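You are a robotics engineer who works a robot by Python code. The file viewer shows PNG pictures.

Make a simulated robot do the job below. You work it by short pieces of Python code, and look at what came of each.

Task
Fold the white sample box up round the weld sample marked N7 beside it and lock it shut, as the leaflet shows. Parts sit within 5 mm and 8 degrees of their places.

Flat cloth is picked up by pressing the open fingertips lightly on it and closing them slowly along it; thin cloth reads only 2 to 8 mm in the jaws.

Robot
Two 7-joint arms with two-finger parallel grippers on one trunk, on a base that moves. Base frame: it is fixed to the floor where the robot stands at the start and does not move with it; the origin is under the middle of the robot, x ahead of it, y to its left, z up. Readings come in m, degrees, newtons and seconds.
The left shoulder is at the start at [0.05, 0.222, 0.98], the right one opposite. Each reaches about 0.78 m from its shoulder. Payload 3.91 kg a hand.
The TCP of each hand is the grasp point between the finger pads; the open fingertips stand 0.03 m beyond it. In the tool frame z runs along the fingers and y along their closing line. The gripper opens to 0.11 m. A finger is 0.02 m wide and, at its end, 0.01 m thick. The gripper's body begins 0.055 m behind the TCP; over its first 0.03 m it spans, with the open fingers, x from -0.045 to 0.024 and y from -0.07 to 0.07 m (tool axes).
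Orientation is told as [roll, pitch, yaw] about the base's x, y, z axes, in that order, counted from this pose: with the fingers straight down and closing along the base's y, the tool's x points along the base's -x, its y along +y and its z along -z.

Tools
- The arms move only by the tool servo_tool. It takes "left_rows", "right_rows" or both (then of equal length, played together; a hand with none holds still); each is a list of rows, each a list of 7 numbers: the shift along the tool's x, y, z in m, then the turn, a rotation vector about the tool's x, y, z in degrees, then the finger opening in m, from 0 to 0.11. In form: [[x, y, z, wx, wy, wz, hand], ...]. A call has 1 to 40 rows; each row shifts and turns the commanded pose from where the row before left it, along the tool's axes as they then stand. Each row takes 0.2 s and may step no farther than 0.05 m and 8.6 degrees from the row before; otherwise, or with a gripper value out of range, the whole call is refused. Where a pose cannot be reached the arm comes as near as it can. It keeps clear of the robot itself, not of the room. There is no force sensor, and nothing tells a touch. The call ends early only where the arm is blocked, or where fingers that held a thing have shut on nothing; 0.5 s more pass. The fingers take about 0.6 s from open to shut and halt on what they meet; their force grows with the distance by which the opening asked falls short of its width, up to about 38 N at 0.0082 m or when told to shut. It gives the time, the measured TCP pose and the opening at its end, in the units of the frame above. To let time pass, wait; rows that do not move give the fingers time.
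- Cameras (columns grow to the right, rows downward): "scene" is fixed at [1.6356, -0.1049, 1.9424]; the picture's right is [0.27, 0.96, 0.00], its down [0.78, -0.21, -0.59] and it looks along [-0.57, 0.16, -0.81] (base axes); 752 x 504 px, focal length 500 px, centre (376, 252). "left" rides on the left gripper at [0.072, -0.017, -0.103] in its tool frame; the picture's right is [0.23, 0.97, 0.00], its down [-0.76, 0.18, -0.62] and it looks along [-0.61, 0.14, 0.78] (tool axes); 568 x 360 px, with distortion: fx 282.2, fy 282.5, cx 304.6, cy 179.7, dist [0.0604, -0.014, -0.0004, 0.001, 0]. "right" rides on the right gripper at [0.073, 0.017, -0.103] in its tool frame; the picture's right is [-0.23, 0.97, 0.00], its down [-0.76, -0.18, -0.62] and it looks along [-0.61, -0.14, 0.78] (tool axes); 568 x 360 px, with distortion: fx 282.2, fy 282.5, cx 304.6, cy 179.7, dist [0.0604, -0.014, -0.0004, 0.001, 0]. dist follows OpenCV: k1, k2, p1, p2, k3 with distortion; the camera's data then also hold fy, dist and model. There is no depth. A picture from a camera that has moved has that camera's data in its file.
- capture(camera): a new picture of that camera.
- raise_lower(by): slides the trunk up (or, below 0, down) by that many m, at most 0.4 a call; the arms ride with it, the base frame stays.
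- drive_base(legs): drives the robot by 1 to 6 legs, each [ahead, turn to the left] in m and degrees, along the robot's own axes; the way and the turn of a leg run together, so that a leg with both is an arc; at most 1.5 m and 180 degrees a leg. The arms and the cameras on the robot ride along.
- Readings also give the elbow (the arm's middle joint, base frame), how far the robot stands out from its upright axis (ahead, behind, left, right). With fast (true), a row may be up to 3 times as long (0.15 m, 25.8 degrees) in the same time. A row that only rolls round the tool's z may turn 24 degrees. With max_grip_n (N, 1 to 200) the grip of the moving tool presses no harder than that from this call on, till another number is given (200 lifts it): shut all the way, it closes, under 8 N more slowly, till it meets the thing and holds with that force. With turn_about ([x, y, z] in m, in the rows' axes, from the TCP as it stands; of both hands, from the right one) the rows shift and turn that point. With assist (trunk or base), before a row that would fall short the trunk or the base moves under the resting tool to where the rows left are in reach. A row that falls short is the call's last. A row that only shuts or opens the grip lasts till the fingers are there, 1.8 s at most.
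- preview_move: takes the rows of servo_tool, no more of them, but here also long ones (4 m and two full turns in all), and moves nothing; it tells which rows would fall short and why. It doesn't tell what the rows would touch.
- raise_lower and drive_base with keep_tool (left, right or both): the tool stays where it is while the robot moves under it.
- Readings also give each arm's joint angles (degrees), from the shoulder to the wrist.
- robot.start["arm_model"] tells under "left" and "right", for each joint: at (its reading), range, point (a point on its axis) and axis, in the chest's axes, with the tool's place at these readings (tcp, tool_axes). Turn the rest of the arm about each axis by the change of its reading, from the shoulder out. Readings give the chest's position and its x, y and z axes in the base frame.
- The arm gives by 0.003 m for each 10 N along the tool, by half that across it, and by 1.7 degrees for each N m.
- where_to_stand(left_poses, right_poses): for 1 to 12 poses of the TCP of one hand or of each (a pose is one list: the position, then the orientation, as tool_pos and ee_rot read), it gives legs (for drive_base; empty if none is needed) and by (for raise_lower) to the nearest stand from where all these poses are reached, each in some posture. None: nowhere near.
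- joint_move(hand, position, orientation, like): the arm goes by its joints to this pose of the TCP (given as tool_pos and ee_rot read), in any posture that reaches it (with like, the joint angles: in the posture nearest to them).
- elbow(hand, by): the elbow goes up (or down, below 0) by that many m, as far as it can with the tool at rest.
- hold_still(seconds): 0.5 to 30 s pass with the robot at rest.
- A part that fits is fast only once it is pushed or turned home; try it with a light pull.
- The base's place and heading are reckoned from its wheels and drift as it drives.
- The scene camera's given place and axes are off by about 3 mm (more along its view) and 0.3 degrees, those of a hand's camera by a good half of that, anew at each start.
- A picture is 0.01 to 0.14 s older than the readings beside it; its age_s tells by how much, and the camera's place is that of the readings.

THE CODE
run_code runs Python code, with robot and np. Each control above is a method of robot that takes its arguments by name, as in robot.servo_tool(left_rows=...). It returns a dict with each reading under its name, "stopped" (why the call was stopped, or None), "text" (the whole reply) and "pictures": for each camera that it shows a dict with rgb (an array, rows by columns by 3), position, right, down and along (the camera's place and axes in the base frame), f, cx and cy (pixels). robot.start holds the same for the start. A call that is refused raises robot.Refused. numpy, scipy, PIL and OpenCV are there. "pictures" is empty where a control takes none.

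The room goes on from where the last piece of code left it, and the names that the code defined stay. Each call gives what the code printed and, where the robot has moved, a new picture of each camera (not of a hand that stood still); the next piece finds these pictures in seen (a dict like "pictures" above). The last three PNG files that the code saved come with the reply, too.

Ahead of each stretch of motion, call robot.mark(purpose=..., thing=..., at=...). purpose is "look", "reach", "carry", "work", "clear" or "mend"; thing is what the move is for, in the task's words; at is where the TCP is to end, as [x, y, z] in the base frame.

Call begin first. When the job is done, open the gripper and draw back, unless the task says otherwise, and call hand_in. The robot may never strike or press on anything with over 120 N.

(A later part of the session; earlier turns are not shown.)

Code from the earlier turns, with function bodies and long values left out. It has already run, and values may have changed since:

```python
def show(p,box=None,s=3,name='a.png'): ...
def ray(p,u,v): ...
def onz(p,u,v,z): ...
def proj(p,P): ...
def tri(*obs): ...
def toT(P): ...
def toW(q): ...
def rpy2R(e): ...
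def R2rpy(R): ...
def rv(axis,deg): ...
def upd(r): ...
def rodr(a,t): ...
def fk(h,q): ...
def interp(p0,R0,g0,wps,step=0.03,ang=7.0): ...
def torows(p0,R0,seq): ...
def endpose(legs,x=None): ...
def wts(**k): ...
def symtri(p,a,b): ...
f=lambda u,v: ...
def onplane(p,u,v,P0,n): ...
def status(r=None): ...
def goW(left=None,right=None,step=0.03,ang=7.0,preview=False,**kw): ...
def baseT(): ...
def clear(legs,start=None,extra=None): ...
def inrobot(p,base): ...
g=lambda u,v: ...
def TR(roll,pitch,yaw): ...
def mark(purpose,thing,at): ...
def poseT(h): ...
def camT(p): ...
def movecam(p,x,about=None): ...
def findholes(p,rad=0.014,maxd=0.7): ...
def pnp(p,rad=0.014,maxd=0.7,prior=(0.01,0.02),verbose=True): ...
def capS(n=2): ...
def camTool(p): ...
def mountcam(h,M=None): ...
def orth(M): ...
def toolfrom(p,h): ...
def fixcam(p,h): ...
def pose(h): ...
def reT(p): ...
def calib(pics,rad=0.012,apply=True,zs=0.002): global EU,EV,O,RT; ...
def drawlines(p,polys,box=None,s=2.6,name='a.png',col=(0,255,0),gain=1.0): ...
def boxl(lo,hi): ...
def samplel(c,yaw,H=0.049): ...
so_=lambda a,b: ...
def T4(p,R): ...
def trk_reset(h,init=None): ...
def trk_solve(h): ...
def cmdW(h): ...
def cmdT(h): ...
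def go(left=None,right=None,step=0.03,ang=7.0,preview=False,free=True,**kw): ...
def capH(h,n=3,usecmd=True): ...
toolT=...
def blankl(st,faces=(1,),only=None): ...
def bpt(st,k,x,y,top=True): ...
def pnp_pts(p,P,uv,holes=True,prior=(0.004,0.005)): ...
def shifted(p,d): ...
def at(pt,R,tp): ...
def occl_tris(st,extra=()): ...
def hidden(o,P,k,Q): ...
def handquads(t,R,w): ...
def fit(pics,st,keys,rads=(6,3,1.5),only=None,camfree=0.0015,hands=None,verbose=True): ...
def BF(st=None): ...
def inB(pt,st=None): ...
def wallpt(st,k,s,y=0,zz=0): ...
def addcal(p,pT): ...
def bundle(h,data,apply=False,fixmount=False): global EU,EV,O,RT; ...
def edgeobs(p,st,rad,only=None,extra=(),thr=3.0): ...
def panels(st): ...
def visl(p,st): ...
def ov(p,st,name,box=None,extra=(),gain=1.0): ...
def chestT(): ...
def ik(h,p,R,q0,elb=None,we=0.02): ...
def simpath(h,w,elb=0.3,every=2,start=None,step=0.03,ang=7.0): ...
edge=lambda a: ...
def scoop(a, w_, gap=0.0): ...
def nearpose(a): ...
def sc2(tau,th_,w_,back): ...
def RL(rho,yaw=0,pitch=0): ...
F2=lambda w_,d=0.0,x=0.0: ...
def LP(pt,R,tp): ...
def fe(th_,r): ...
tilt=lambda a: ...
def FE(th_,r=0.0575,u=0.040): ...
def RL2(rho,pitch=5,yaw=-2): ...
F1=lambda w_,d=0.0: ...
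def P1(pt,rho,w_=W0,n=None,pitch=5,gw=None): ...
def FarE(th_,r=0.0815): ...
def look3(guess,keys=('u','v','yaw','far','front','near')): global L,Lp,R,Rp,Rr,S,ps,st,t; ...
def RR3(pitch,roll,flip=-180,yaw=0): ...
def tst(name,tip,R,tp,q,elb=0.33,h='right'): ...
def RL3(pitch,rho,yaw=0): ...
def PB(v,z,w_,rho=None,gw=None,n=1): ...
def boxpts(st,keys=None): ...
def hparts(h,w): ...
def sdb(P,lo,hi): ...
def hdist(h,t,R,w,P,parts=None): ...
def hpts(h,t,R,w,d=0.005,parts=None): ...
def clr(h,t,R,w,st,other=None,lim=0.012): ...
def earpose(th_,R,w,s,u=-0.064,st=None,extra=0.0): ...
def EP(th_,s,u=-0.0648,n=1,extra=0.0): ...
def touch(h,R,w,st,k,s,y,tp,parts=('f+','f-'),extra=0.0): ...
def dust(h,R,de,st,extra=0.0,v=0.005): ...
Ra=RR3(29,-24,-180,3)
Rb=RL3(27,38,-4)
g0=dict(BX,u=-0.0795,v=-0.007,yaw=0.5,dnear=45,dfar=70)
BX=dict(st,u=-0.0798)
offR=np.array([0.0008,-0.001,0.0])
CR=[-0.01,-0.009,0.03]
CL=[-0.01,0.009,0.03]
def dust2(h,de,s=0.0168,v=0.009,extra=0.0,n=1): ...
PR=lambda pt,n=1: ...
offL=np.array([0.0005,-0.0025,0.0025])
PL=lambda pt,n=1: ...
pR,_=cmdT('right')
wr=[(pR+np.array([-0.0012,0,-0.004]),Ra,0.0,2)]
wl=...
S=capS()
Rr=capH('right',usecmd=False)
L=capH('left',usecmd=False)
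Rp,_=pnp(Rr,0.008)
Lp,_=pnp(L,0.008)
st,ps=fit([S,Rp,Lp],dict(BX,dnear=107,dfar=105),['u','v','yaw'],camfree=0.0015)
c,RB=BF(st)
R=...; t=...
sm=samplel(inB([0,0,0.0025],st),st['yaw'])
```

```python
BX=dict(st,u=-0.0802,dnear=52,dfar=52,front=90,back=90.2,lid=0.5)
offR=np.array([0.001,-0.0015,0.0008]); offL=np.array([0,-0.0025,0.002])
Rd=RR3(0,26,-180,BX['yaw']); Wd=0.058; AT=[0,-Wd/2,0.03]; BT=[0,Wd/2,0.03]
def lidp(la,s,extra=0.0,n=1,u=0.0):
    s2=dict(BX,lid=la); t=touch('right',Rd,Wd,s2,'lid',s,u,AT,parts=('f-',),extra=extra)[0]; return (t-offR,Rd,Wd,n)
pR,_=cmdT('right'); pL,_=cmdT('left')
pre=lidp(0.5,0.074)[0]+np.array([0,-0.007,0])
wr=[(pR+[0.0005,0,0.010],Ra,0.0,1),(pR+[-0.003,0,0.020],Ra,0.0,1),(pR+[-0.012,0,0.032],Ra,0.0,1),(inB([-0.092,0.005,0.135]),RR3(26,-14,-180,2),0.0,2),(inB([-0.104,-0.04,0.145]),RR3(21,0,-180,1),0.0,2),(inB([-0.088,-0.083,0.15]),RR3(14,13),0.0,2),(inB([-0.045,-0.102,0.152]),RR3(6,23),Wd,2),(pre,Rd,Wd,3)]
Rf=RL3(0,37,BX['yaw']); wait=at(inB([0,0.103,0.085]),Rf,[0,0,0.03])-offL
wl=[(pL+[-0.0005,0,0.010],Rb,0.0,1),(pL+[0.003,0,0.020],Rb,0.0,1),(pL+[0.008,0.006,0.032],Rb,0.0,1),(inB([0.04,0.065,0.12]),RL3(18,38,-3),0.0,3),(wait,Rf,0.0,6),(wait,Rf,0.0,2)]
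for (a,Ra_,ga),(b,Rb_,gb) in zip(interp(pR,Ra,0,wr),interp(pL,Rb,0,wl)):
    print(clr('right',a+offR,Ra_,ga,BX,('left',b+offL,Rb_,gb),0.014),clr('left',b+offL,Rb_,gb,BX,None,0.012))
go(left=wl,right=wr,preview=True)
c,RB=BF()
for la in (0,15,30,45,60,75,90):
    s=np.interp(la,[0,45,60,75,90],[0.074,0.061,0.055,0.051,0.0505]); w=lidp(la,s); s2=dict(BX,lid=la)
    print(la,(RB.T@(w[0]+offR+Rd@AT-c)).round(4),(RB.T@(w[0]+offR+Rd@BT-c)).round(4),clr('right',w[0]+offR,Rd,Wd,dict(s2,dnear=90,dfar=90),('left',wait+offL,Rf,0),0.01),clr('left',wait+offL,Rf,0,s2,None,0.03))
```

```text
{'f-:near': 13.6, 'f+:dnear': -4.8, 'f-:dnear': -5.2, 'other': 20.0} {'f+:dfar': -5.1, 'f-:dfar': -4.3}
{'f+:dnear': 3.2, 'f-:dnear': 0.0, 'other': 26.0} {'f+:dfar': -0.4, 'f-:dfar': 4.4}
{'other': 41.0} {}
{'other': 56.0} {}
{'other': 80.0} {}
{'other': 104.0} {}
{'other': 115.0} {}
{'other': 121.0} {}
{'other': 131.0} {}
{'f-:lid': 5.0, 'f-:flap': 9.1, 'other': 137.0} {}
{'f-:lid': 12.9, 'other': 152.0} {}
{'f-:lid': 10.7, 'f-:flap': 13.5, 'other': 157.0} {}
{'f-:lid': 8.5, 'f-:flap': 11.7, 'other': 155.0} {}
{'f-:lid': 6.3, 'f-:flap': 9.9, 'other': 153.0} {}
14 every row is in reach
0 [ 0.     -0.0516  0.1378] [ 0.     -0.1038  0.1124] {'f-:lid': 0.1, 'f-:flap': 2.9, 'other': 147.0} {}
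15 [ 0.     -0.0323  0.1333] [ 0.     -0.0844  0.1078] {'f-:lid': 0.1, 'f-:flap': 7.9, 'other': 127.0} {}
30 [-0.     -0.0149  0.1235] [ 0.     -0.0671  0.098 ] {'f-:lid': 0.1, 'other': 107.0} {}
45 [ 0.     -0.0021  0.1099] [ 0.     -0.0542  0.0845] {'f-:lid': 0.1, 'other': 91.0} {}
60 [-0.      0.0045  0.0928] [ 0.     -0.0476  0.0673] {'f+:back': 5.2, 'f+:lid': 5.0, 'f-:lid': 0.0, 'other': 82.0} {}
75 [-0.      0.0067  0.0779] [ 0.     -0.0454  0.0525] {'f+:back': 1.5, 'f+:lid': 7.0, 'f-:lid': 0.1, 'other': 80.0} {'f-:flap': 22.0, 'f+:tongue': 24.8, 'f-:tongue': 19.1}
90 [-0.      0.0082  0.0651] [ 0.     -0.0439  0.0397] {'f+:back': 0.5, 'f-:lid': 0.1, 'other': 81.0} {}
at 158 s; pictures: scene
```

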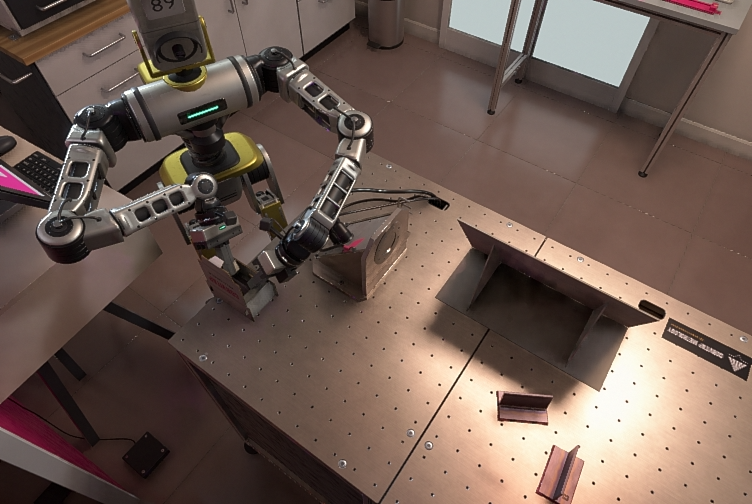

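```python
H=hpts('left',wait+offL,Rf,0)
for uv in ((317,243),(321,227),(327,212),(327,203),(335,194),(350,189)):
    Pz=np.array([onz(S,*uv,z) for z in np.arange(0,0.2,0.01)])
    d=np.array([np.linalg.norm(H-p,axis=1).min() for p in Pz])
    print(uv,Pz[[0,5,10,15]].round(3).tolist(),(d[[0,5,10,15,19]]*1000).round())
```

```text
(317, 243) [[-0.036, 0.221, 0.0], [-0.008, 0.194, 0.05], [0.02, 0.166, 0.1], [0.048, 0.139, 0.15]] [114.  79.  69.  83. 107.]
(321, 227) [[-0.062, 0.27, 0.0], [-0.032, 0.241, 0.05], [-0.003, 0.211, 0.1], [0.026, 0.182, 0.15]] [129.  76.  56.  61.  84.]
(327, 212) [[-0.082, 0.322, 0.0], [-0.052, 0.29, 0.05], [-0.022, 0.258, 0.1], [0.008, 0.226, 0.15]] [162. 106.  62.  53.  68.]
(327, 203) [[-0.103, 0.349, 0.0], [-0.072, 0.316, 0.05], [-0.041, 0.282, 0.1], [-0.01, 0.249, 0.15]] [183. 126.  71.  51.  55.]
(335, 194) [[-0.105, 0.39, 0.0], [-0.074, 0.354, 0.05], [-0.043, 0.319, 0.1], [-0.012, 0.284, 0.15]] [215. 157. 100.  68.  57.]
(350, 189) [[-0.082, 0.43, 0.0], [-0.052, 0.393, 0.05], [-0.022, 0.356, 0.1], [0.008, 0.319, 0.15]] [248. 189. 137. 108.  87.]
at 158 s; pictures: none, as the robot has not moved
```

```python
wr=[(pR+[0.0005,0,0.010],Ra,0.0,1),(pR+[-0.003,0,0.020],Ra,0.0,1),(pR+[-0.012,0,0.032],Ra,0.0,1),(inB([-0.092,0.005,0.135]),RR3(26,-14,-180,2),0.0,2),(inB([-0.104,-0.04,0.145]),RR3(21,0,-180,1),0.0,2),(inB([-0.088,-0.085,0.15]),RR3(14,13),0.0,2),(inB([-0.045,-0.106,0.152]),RR3(6,23),0.0,2),(pre+[-0.012,-0.005,0],RR3(1,26),Wd,2),(pre,Rd,Wd,1)]
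mark('reach','lid of the sample box',pre)
r=go(left=wl,right=wr)
S=capS(); Rr=capH('right'); L=capH('left')
st,ps=fit([S,Rr,L],BX,['u','v','yaw','lid','dnear','dfar'],camfree=0.003)
sm=samplel(inB([0,0,0.0025],st),st['yaw'])
ov(ps[1],st,'a.png'); ov(ps[2],st,'b.png',extra=sm); ov(S,st,'c.png',box=(150,220,350,360))
```

```text
left dev mm [-0.5 -0.3  1.6] deg [ 0.   0.2 -0.1] left cmd [-0.0813  0.1169  0.1072] [-37.    0.    0.4] w 0.0 q [112.2, 33.5, -123.0, 123.3, -105.3, 29.0, -58.2] elb [-0.03  0.48  0.39]
right dev mm [ 2.4 -1.9 -0.3] deg [-0.2  0.1  0.1] right cmd [-0.0801 -0.1023  0.1513] [ -26.    -0.  -179.5] w 0.0583 q [85.8, 45.7, -79.5, 84.0, -68.8, 90.4, 15.8] elb [-0.36 -0.24  0.29]
t 160.9 rows 14 chest 1.1812
fit {'u': -0.0822, 'v': -0.0059, 'yaw': 0.4, 'lid': 0.8, 'dnear': 69.3, 'dfar': 58.0} cam mm [ 0.8 -1.1  0.3 -0.7 -3.3 -0.1] n 666 inl 0.75
at 161 s; pictures: scene, right, left, a.png, b.png, c.png
```

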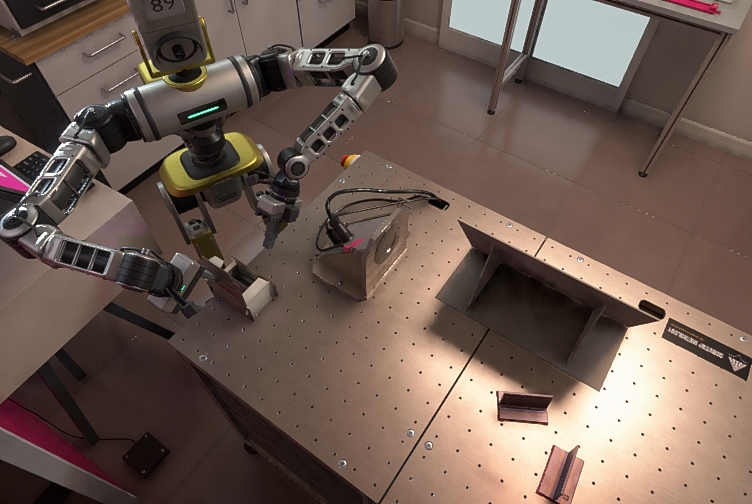

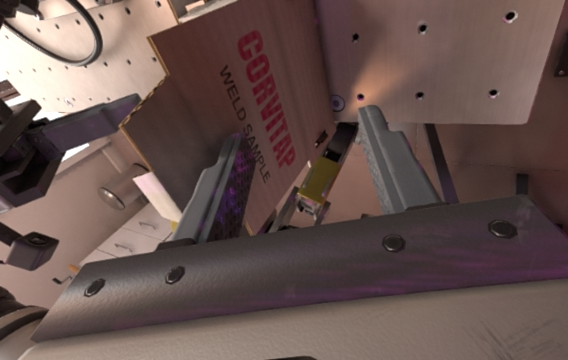

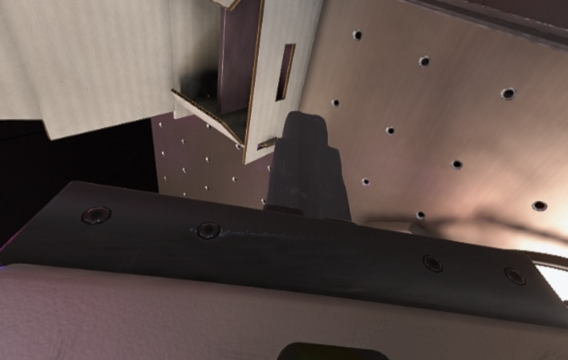

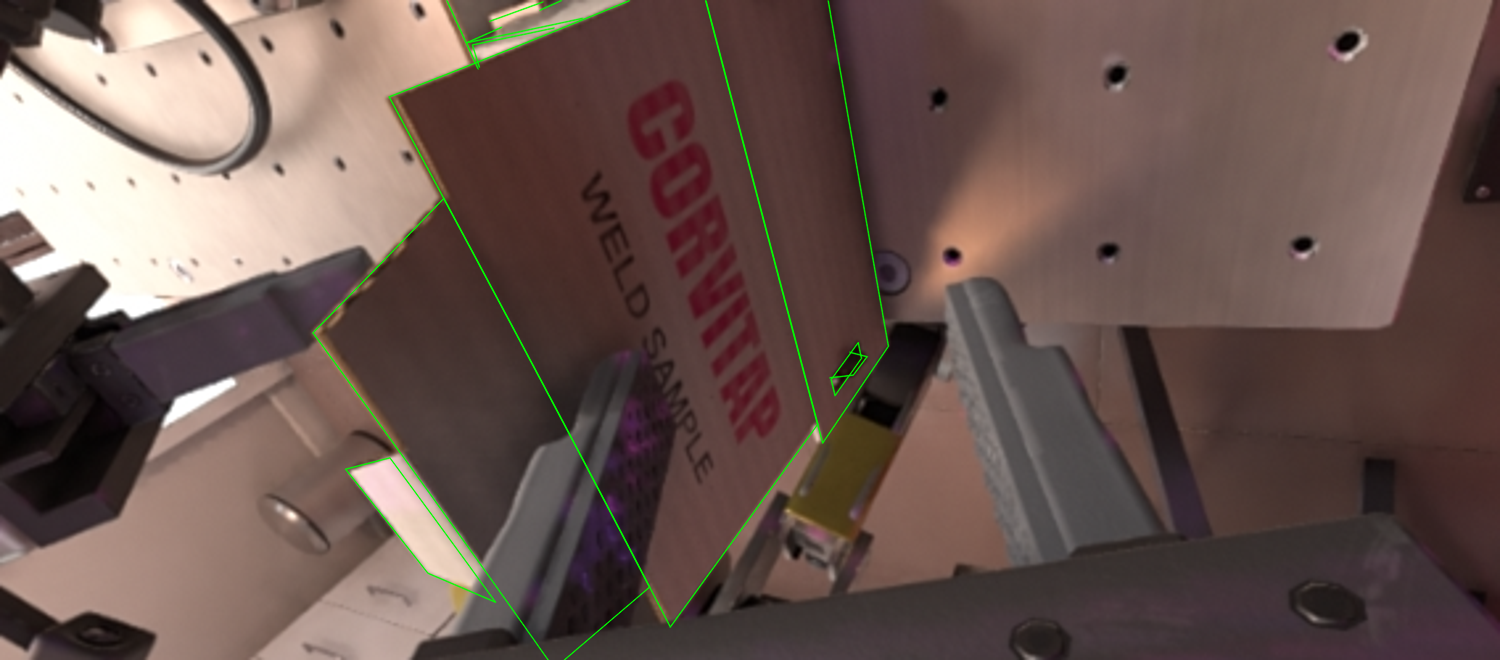

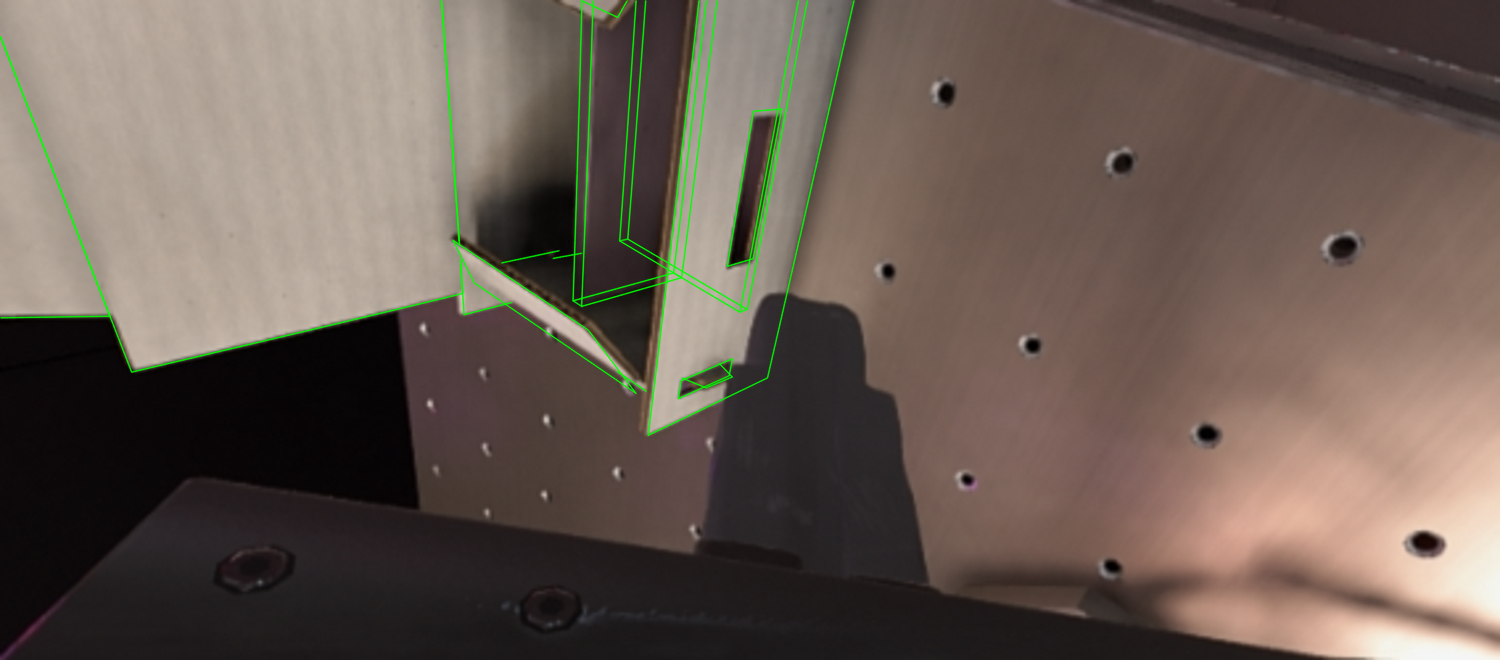

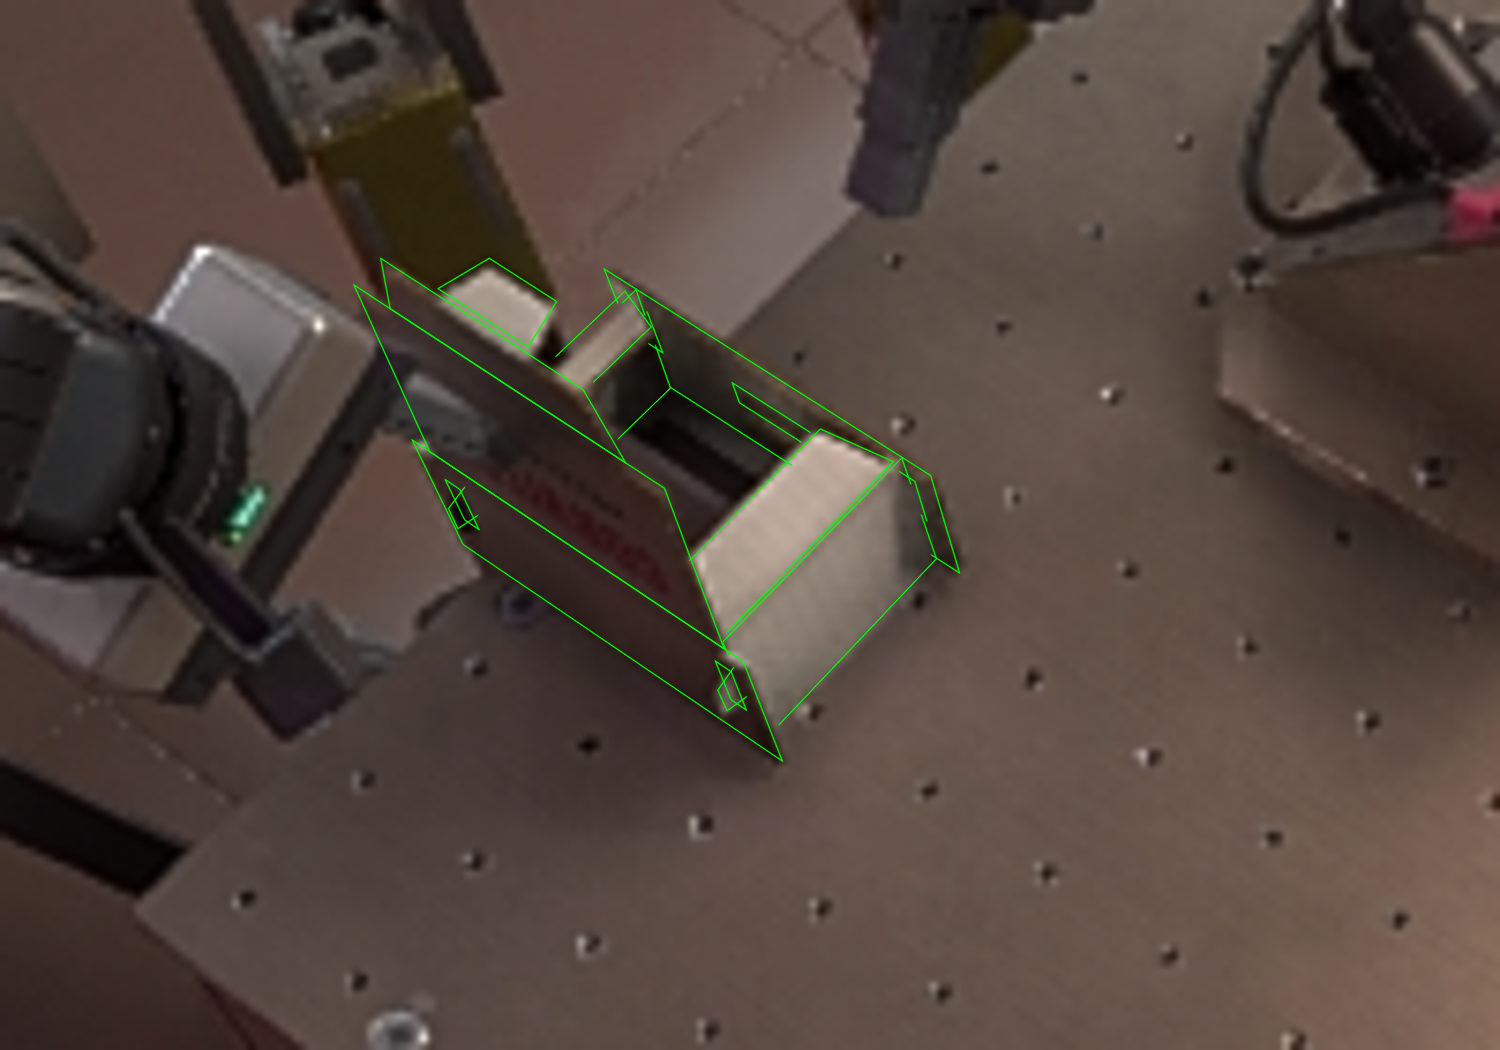

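```python
BX=dict(st,dnear=57); offR=np.array([0.001,-0.0012,0.0005])
sf=lambda la:np.interp(la,[0,45,60,75,90],[0.074,0.061,0.055,0.051,0.0505])
wr=[lidp(la,sf(la)) for la in (0,7,15,23,31,39,47,54,61,68)]
mark('work','lid of the sample box',wr[-1][0])
r=go(right=wr,free=False)
S=capS(); Rr=capH('right'); L=capH('left')
b,_=fit([ps[2] if False else shifted(L,[-0.0007,-0.0033,0])],dict(BX,lid=68),['u','v','yaw'],rads=(10,5,2),only=['front'],camfree=0)
st,ps=fit([S,Rr,L],dict(b,dnear=70,dfar=70),['u','v','yaw','lid','dfar','flap','tongue'],camfree=0.003)
ov(ps[1],st,'a.png'); ov(ps[2],st,'b.png'); ov(S,st,'c.png',box=(150,220,350,360))
```

```text
right dev mm [ 0.9 -0.6  6.1] deg [ 0.  -0.3  0.1] right cmd [-0.0829 -0.0376  0.0983] [ -26.     0.  -179.6] w 0.0577 q [81.5, 43.0, -83.1, 93.0, -72.6, 80.0, 24.1] elb [-0.35 -0.23  0.27]
t 163.2 rows 10 chest 1.1814
fit {'u': -0.0812, 'v': -0.0057, 'yaw': -0.1} cam mm [] n 94 inl 0.95
fit {'u': -0.0794, 'v': -0.0083, 'yaw': 0.4, 'lid': 63.1, 'dfar': 78.4, 'flap': 6.5, 'tongue': 77.9} cam mm [ 2.  -0.6  5.8 -0.1 -4.7  1.4] n 399 inl 0.75
at 163 s; pictures: scene, right, a.png, b.png, c.png
```

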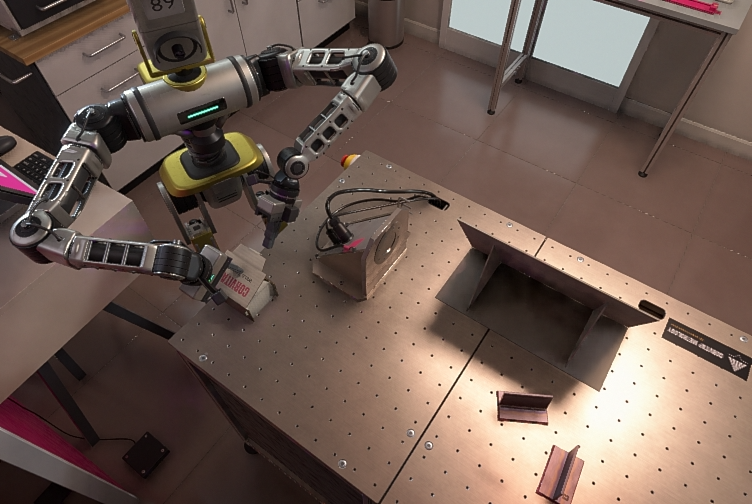

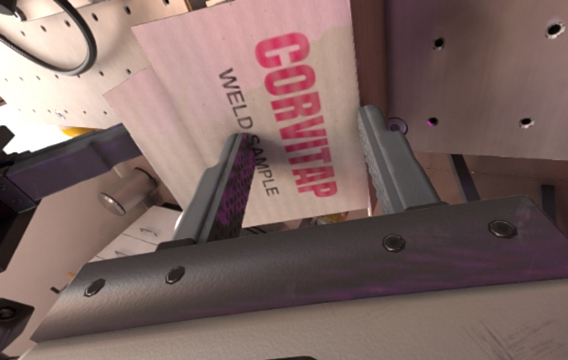

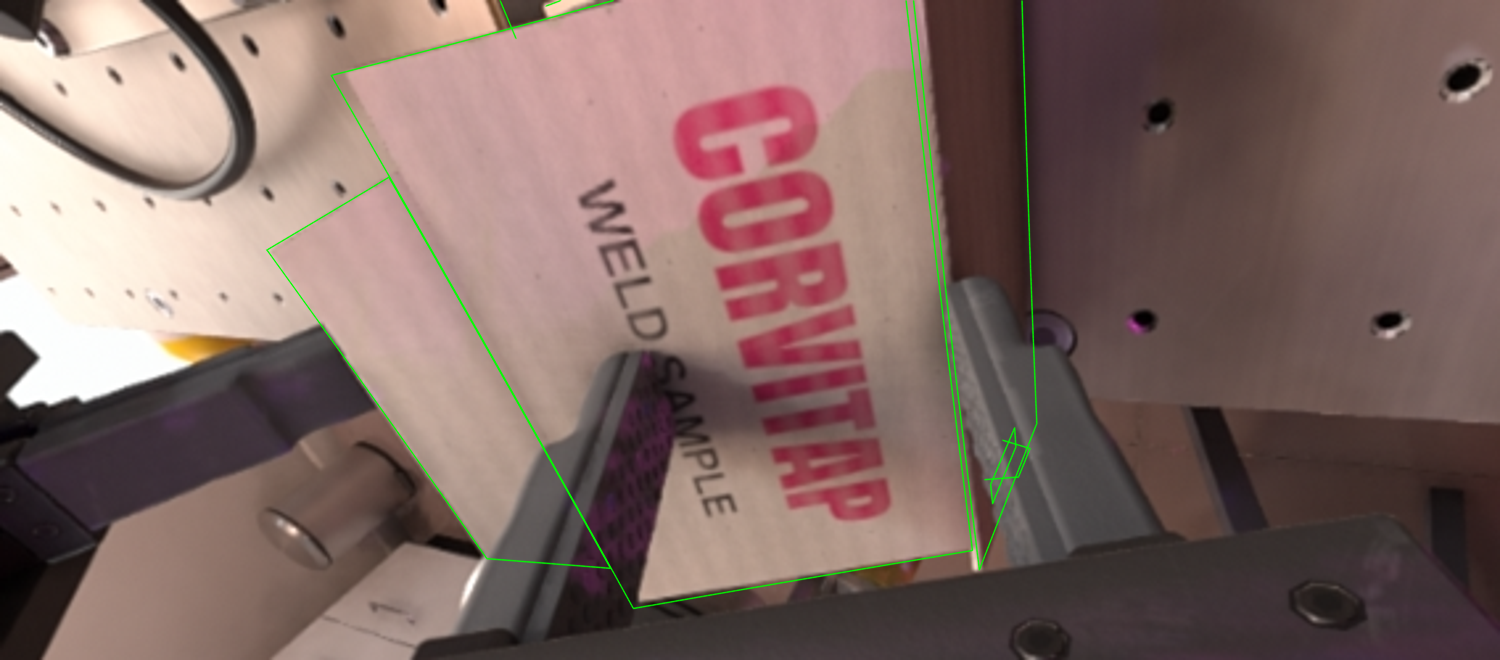

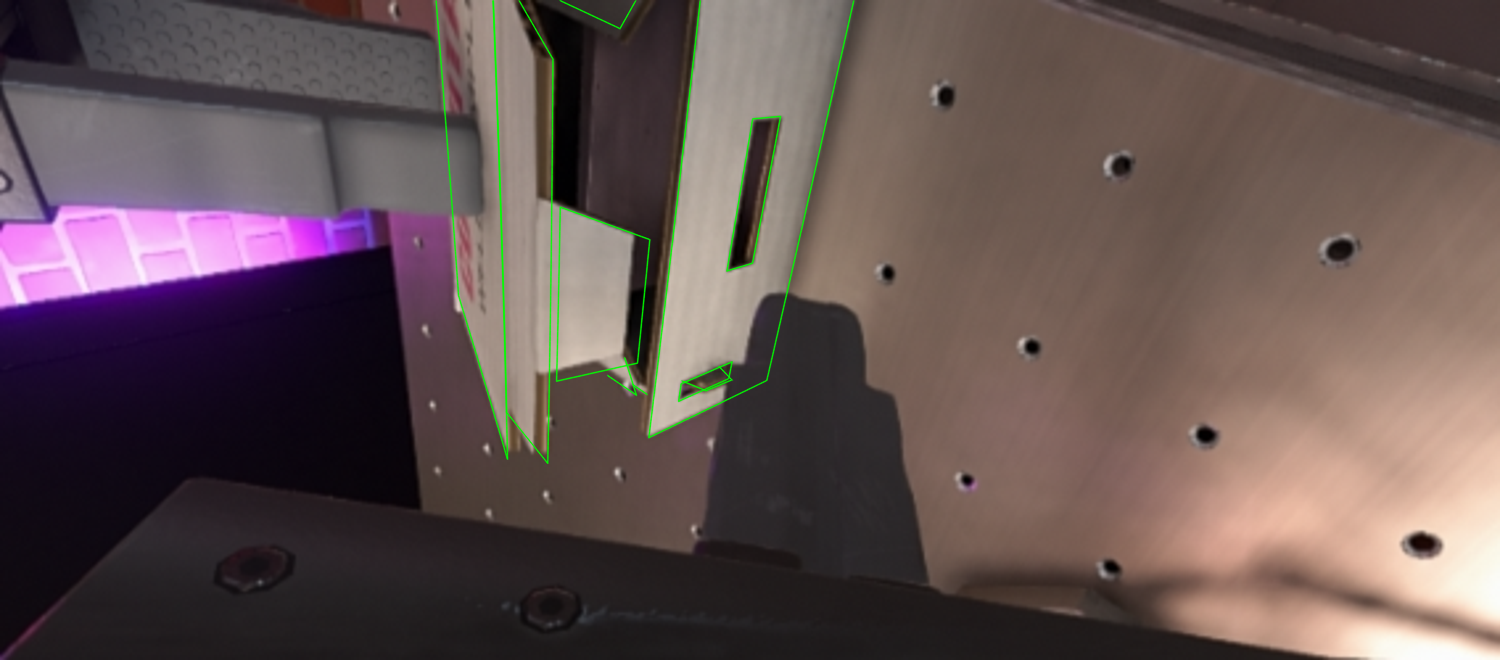

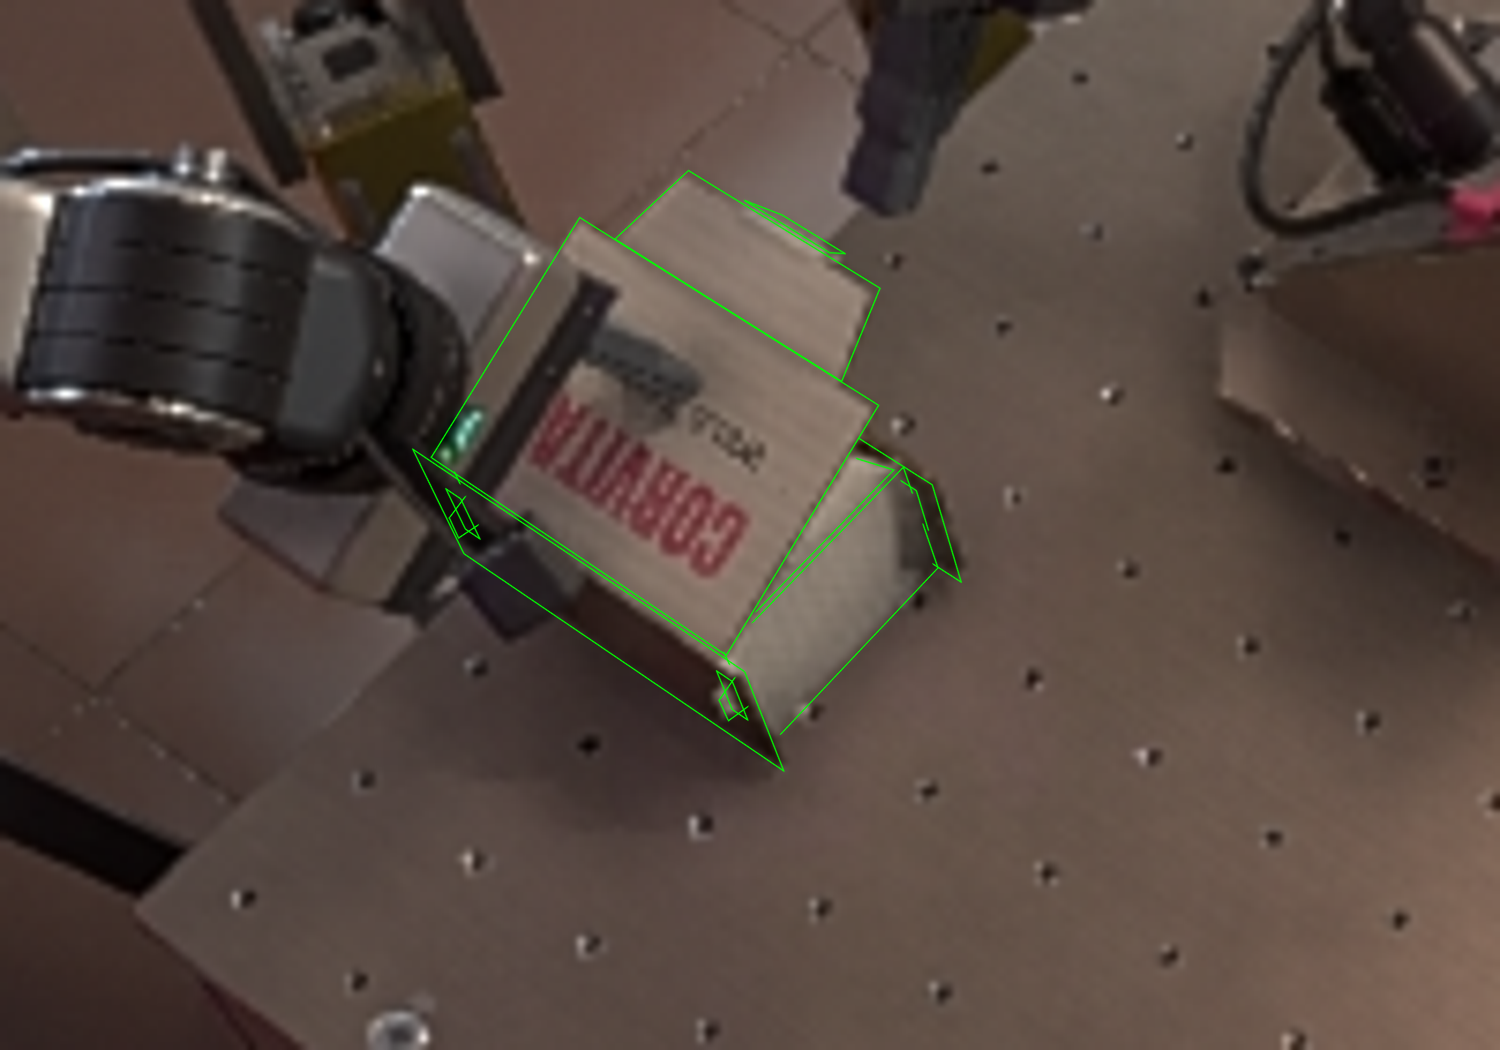

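```python
pR,_=cmdT('right'); dv=np.array([0,-0.004,0])
wr=[(pR+[0,-0.002,0.006],Rd,Wd,1),(pR+[0,-0.0045,0.006],Rd,Wd,1),(pR+dv+[0,0,0.001],Rd,Wd,1)]+[(lidp(la,sf(la))[0]+dv,Rd,Wd,1) for la in (73,79,85,90)]
mark('work','lid of the sample box',wr[-1][0])
r=go(right=wr,free=False)
S=capS(); Rr=capH('right',usecmd=False); L=capH('left'); Rp,_=pnp(Rr,0.008); Lp,_=pnp(L,0.008)
st,ps=fit([Rp,Lp],dict(BX,u=-0.081,v=-0.007,lid=88,dnear=88,dfar=88),['u','v','yaw','lid','flap','tongue'],camfree=0.0005)
c,RB=BF(st); t,R=toolT(ps[0]); print((t-cmdT('right')[0])*1000,RB.T@(t+R@AT-c),RB.T@(t+R@BT-c))
ov(ps[0],st,'a.png'); ov(ps[1],st,'b.png'); ov(S,st,'c.png',box=(150,220,350,360))
```

```text
right dev mm [-0.6  1.1  2.2] deg [ 0.2 -0.   0.1] right cmd [-0.0829 -0.0397  0.0789] [ -26.     0.  -179.6] w 0.0585 q [79.1, 42.9, -83.9, 92.2, -73.9, 78.2, 22.5] elb [-0.35 -0.23  0.26]
t 165.1 rows 7 chest 1.1806
holes 15 med err 0.25 bad 0 dpos mm [ 1.7467 -1.5831  0.2003] drot [0.0267 0.1595 0.0698]
holes 23 med err 0.33 bad 4 dpos mm [-0.0589 -2.9332  0.7741] drot [ 0.0992  0.208  -0.0221]
fit {'u': -0.0807, 'v': -0.0092, 'yaw': -0.1, 'lid': 88.0, 'flap': -4.6, 'tongue': 89.2} cam mm [ 0.2  0.1  0.1 -0.2 -0.1  0.2] n 152 inl 0.89
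[ 1.0075 -0.4901  2.7078] [-0.0017  0.0083  0.0675] [-0.0012 -0.0438  0.0419]
at 165 s; pictures: scene, right, a.png, b.png, c.png
```

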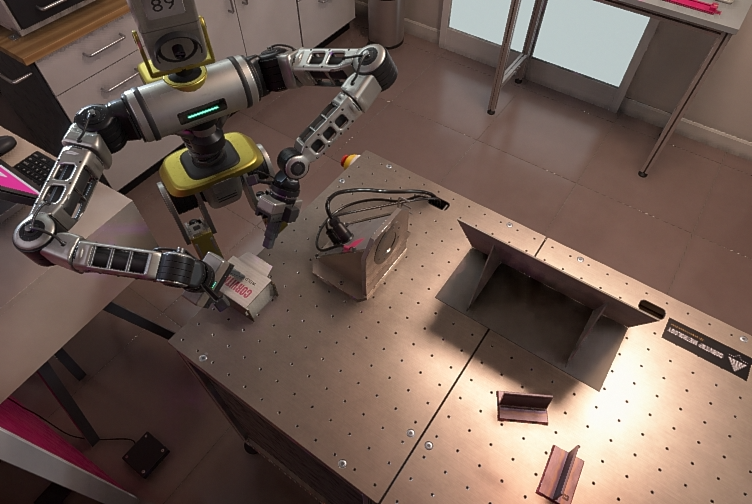

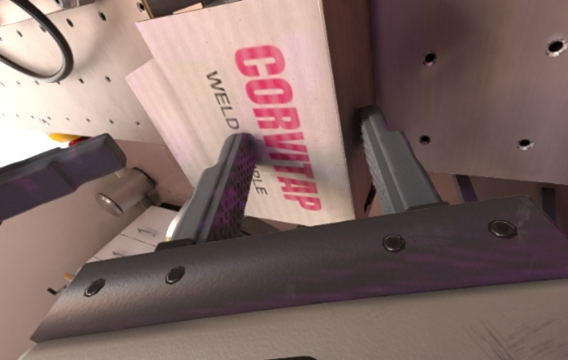

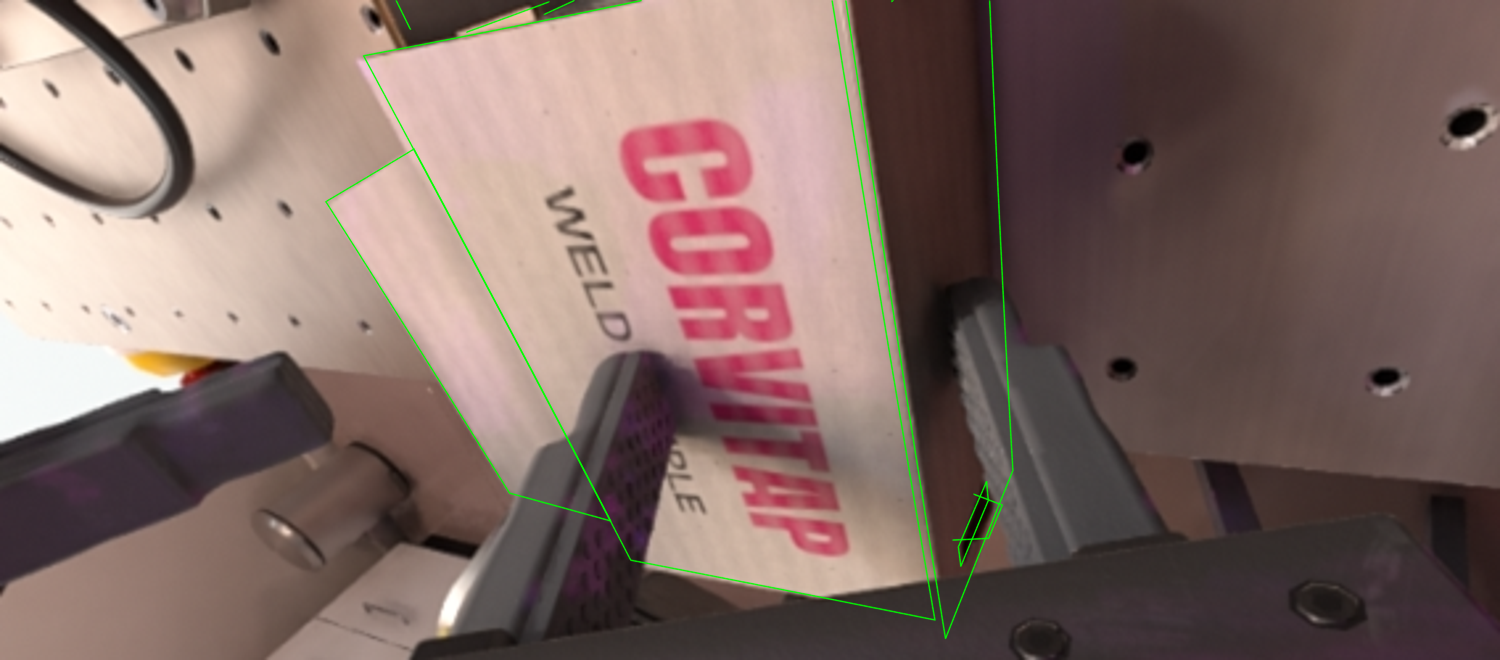

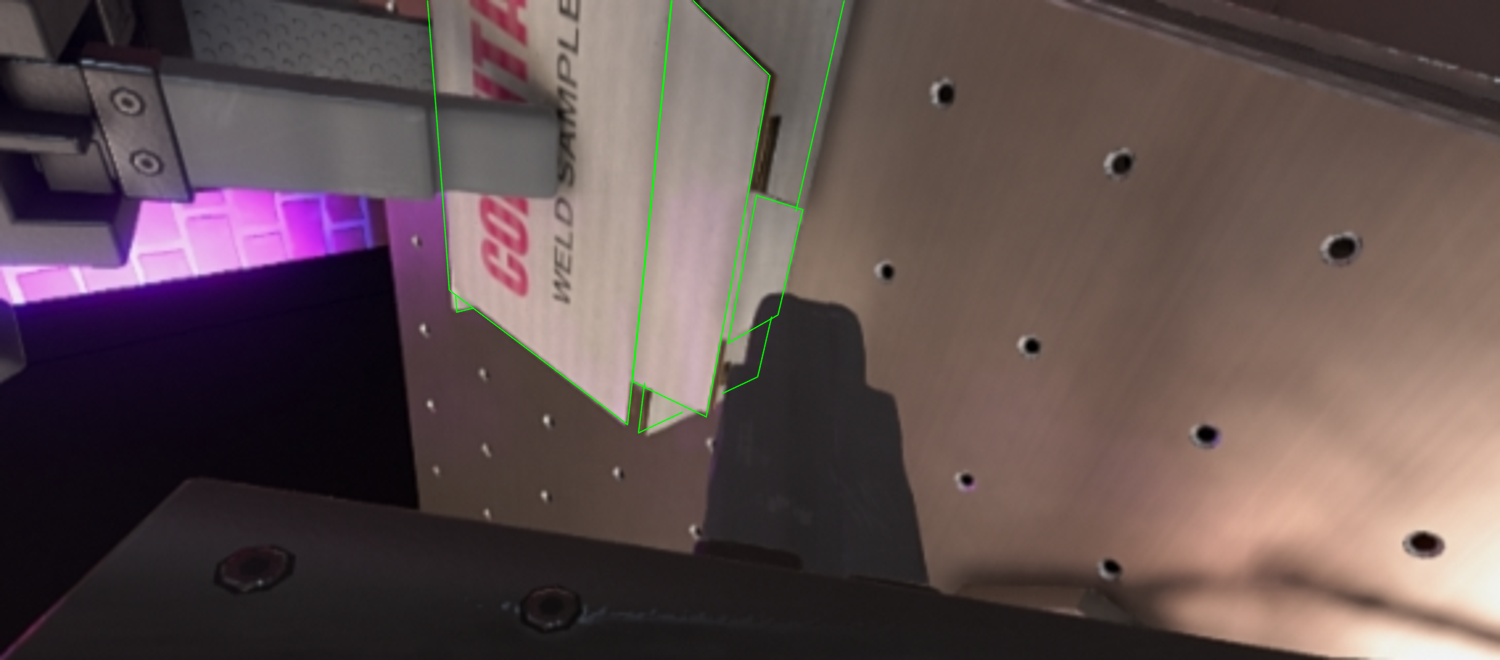

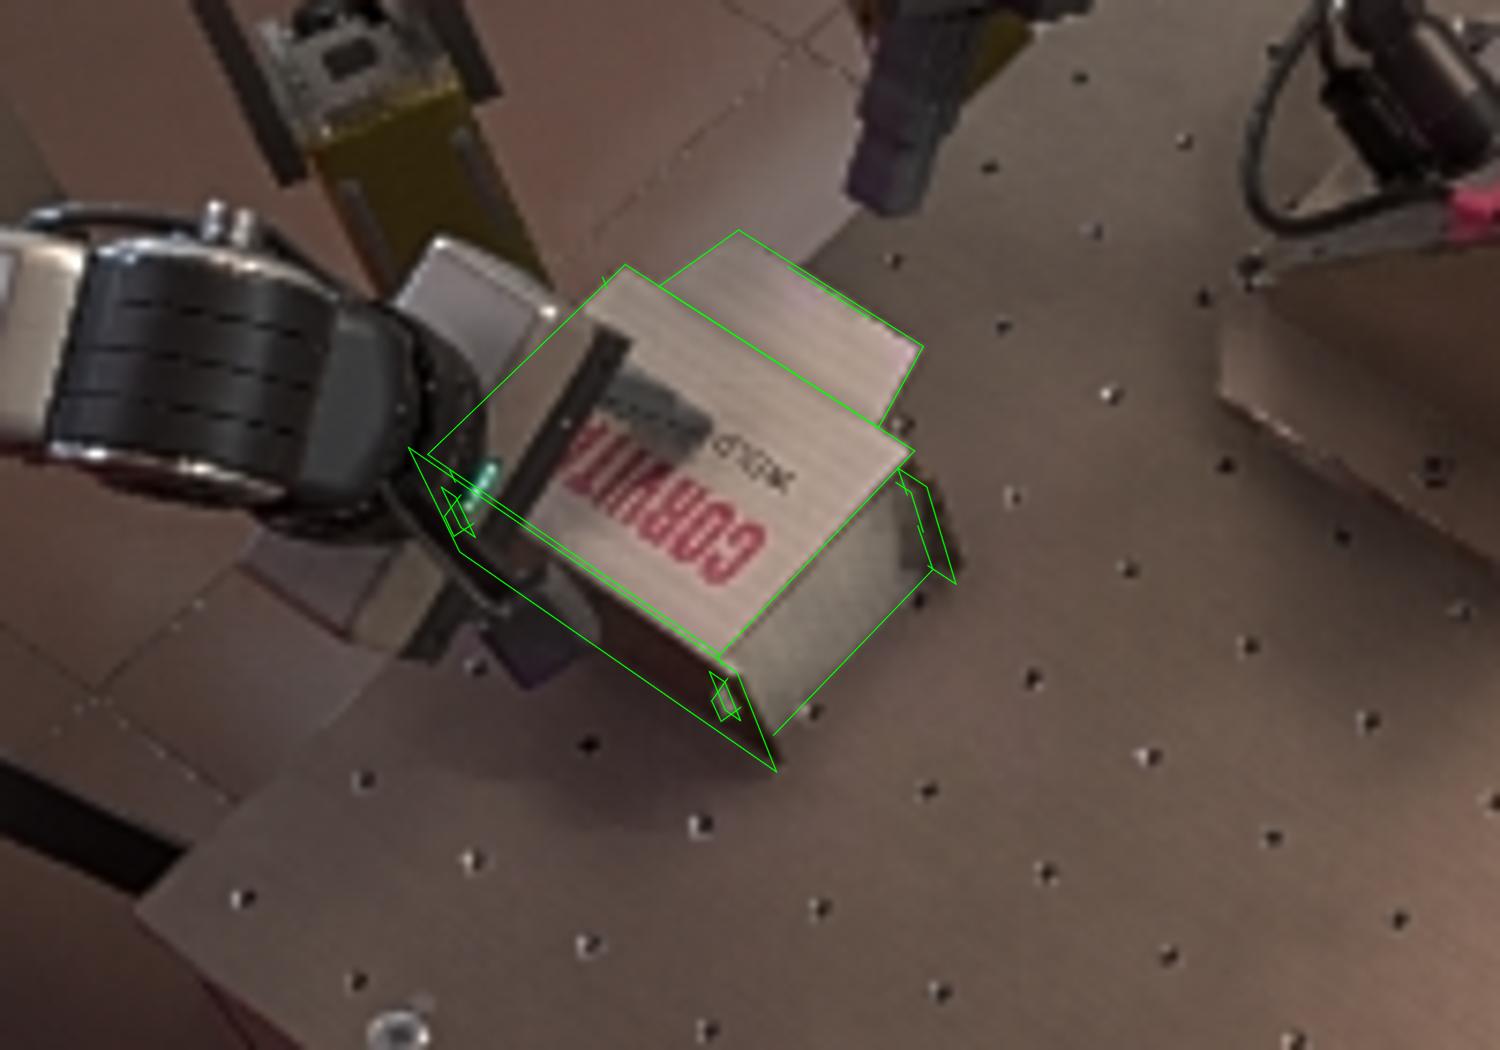

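```python
k=1500/568
def tri2(a,b):
    A=np.zeros((3,3)); y=np.zeros(3); rs=[ray(Rp,a[0]/k-.5,a[1]/k-.5),ray(Lp,b[0]/k-.5,b[1]/k-.5)]
    for o,d in rs: d=d/np.linalg.norm(d); M=np.eye(3)-np.outer(d,d); A+=M; y+=M@o
    P=np.linalg.solve(A,y); return P.round(4),round(1000*np.linalg.norm(np.cross(P-rs[0][0],rs[0][1]/np.linalg.norm(rs[0][1]))),1)
print('lid corner',tri2((357,61),(630,426))); print('flap root',tri2((410,151),(635,383))); print('flap corner',tri2((327,201),(707,414)))
b,_=fit([Lp],dict(st,v=-0.0075),['u','v','yaw'],only=['front'],camfree=0)
b2,_=fit([Rp],dict(st,v=-0.0075),['v','yaw'],only=['back'],camfree=0)
show(L,(215,0,345,180),8,'a.png'); ov(Lp,dict(b,flap=-1,lid=87.5),'b.png',box=(215,0,345,180))
print('left off',(toolT(Lp)[0]-cmdT('left')[0])*1000)
```

```text
lid corner (array([-0.0179,  0.0385,  0.0683]), np.float64(0.1))
flap root (array([-0.0329,  0.0382,  0.0679]), np.float64(0.2))
flap corner (array([-0.0404,  0.067 ,  0.0708]), np.float64(0.2))
fit {'u': -0.0809, 'v': -0.0066, 'yaw': 0.9} cam mm [] n 11 inl 1.0
fit {'v': -0.0087, 'yaw': 0.5} cam mm [] n 8 inl 1.0
left off [-0.4155 -2.7996  0.4305]
at 165 s; pictures: a.png, b.png
```

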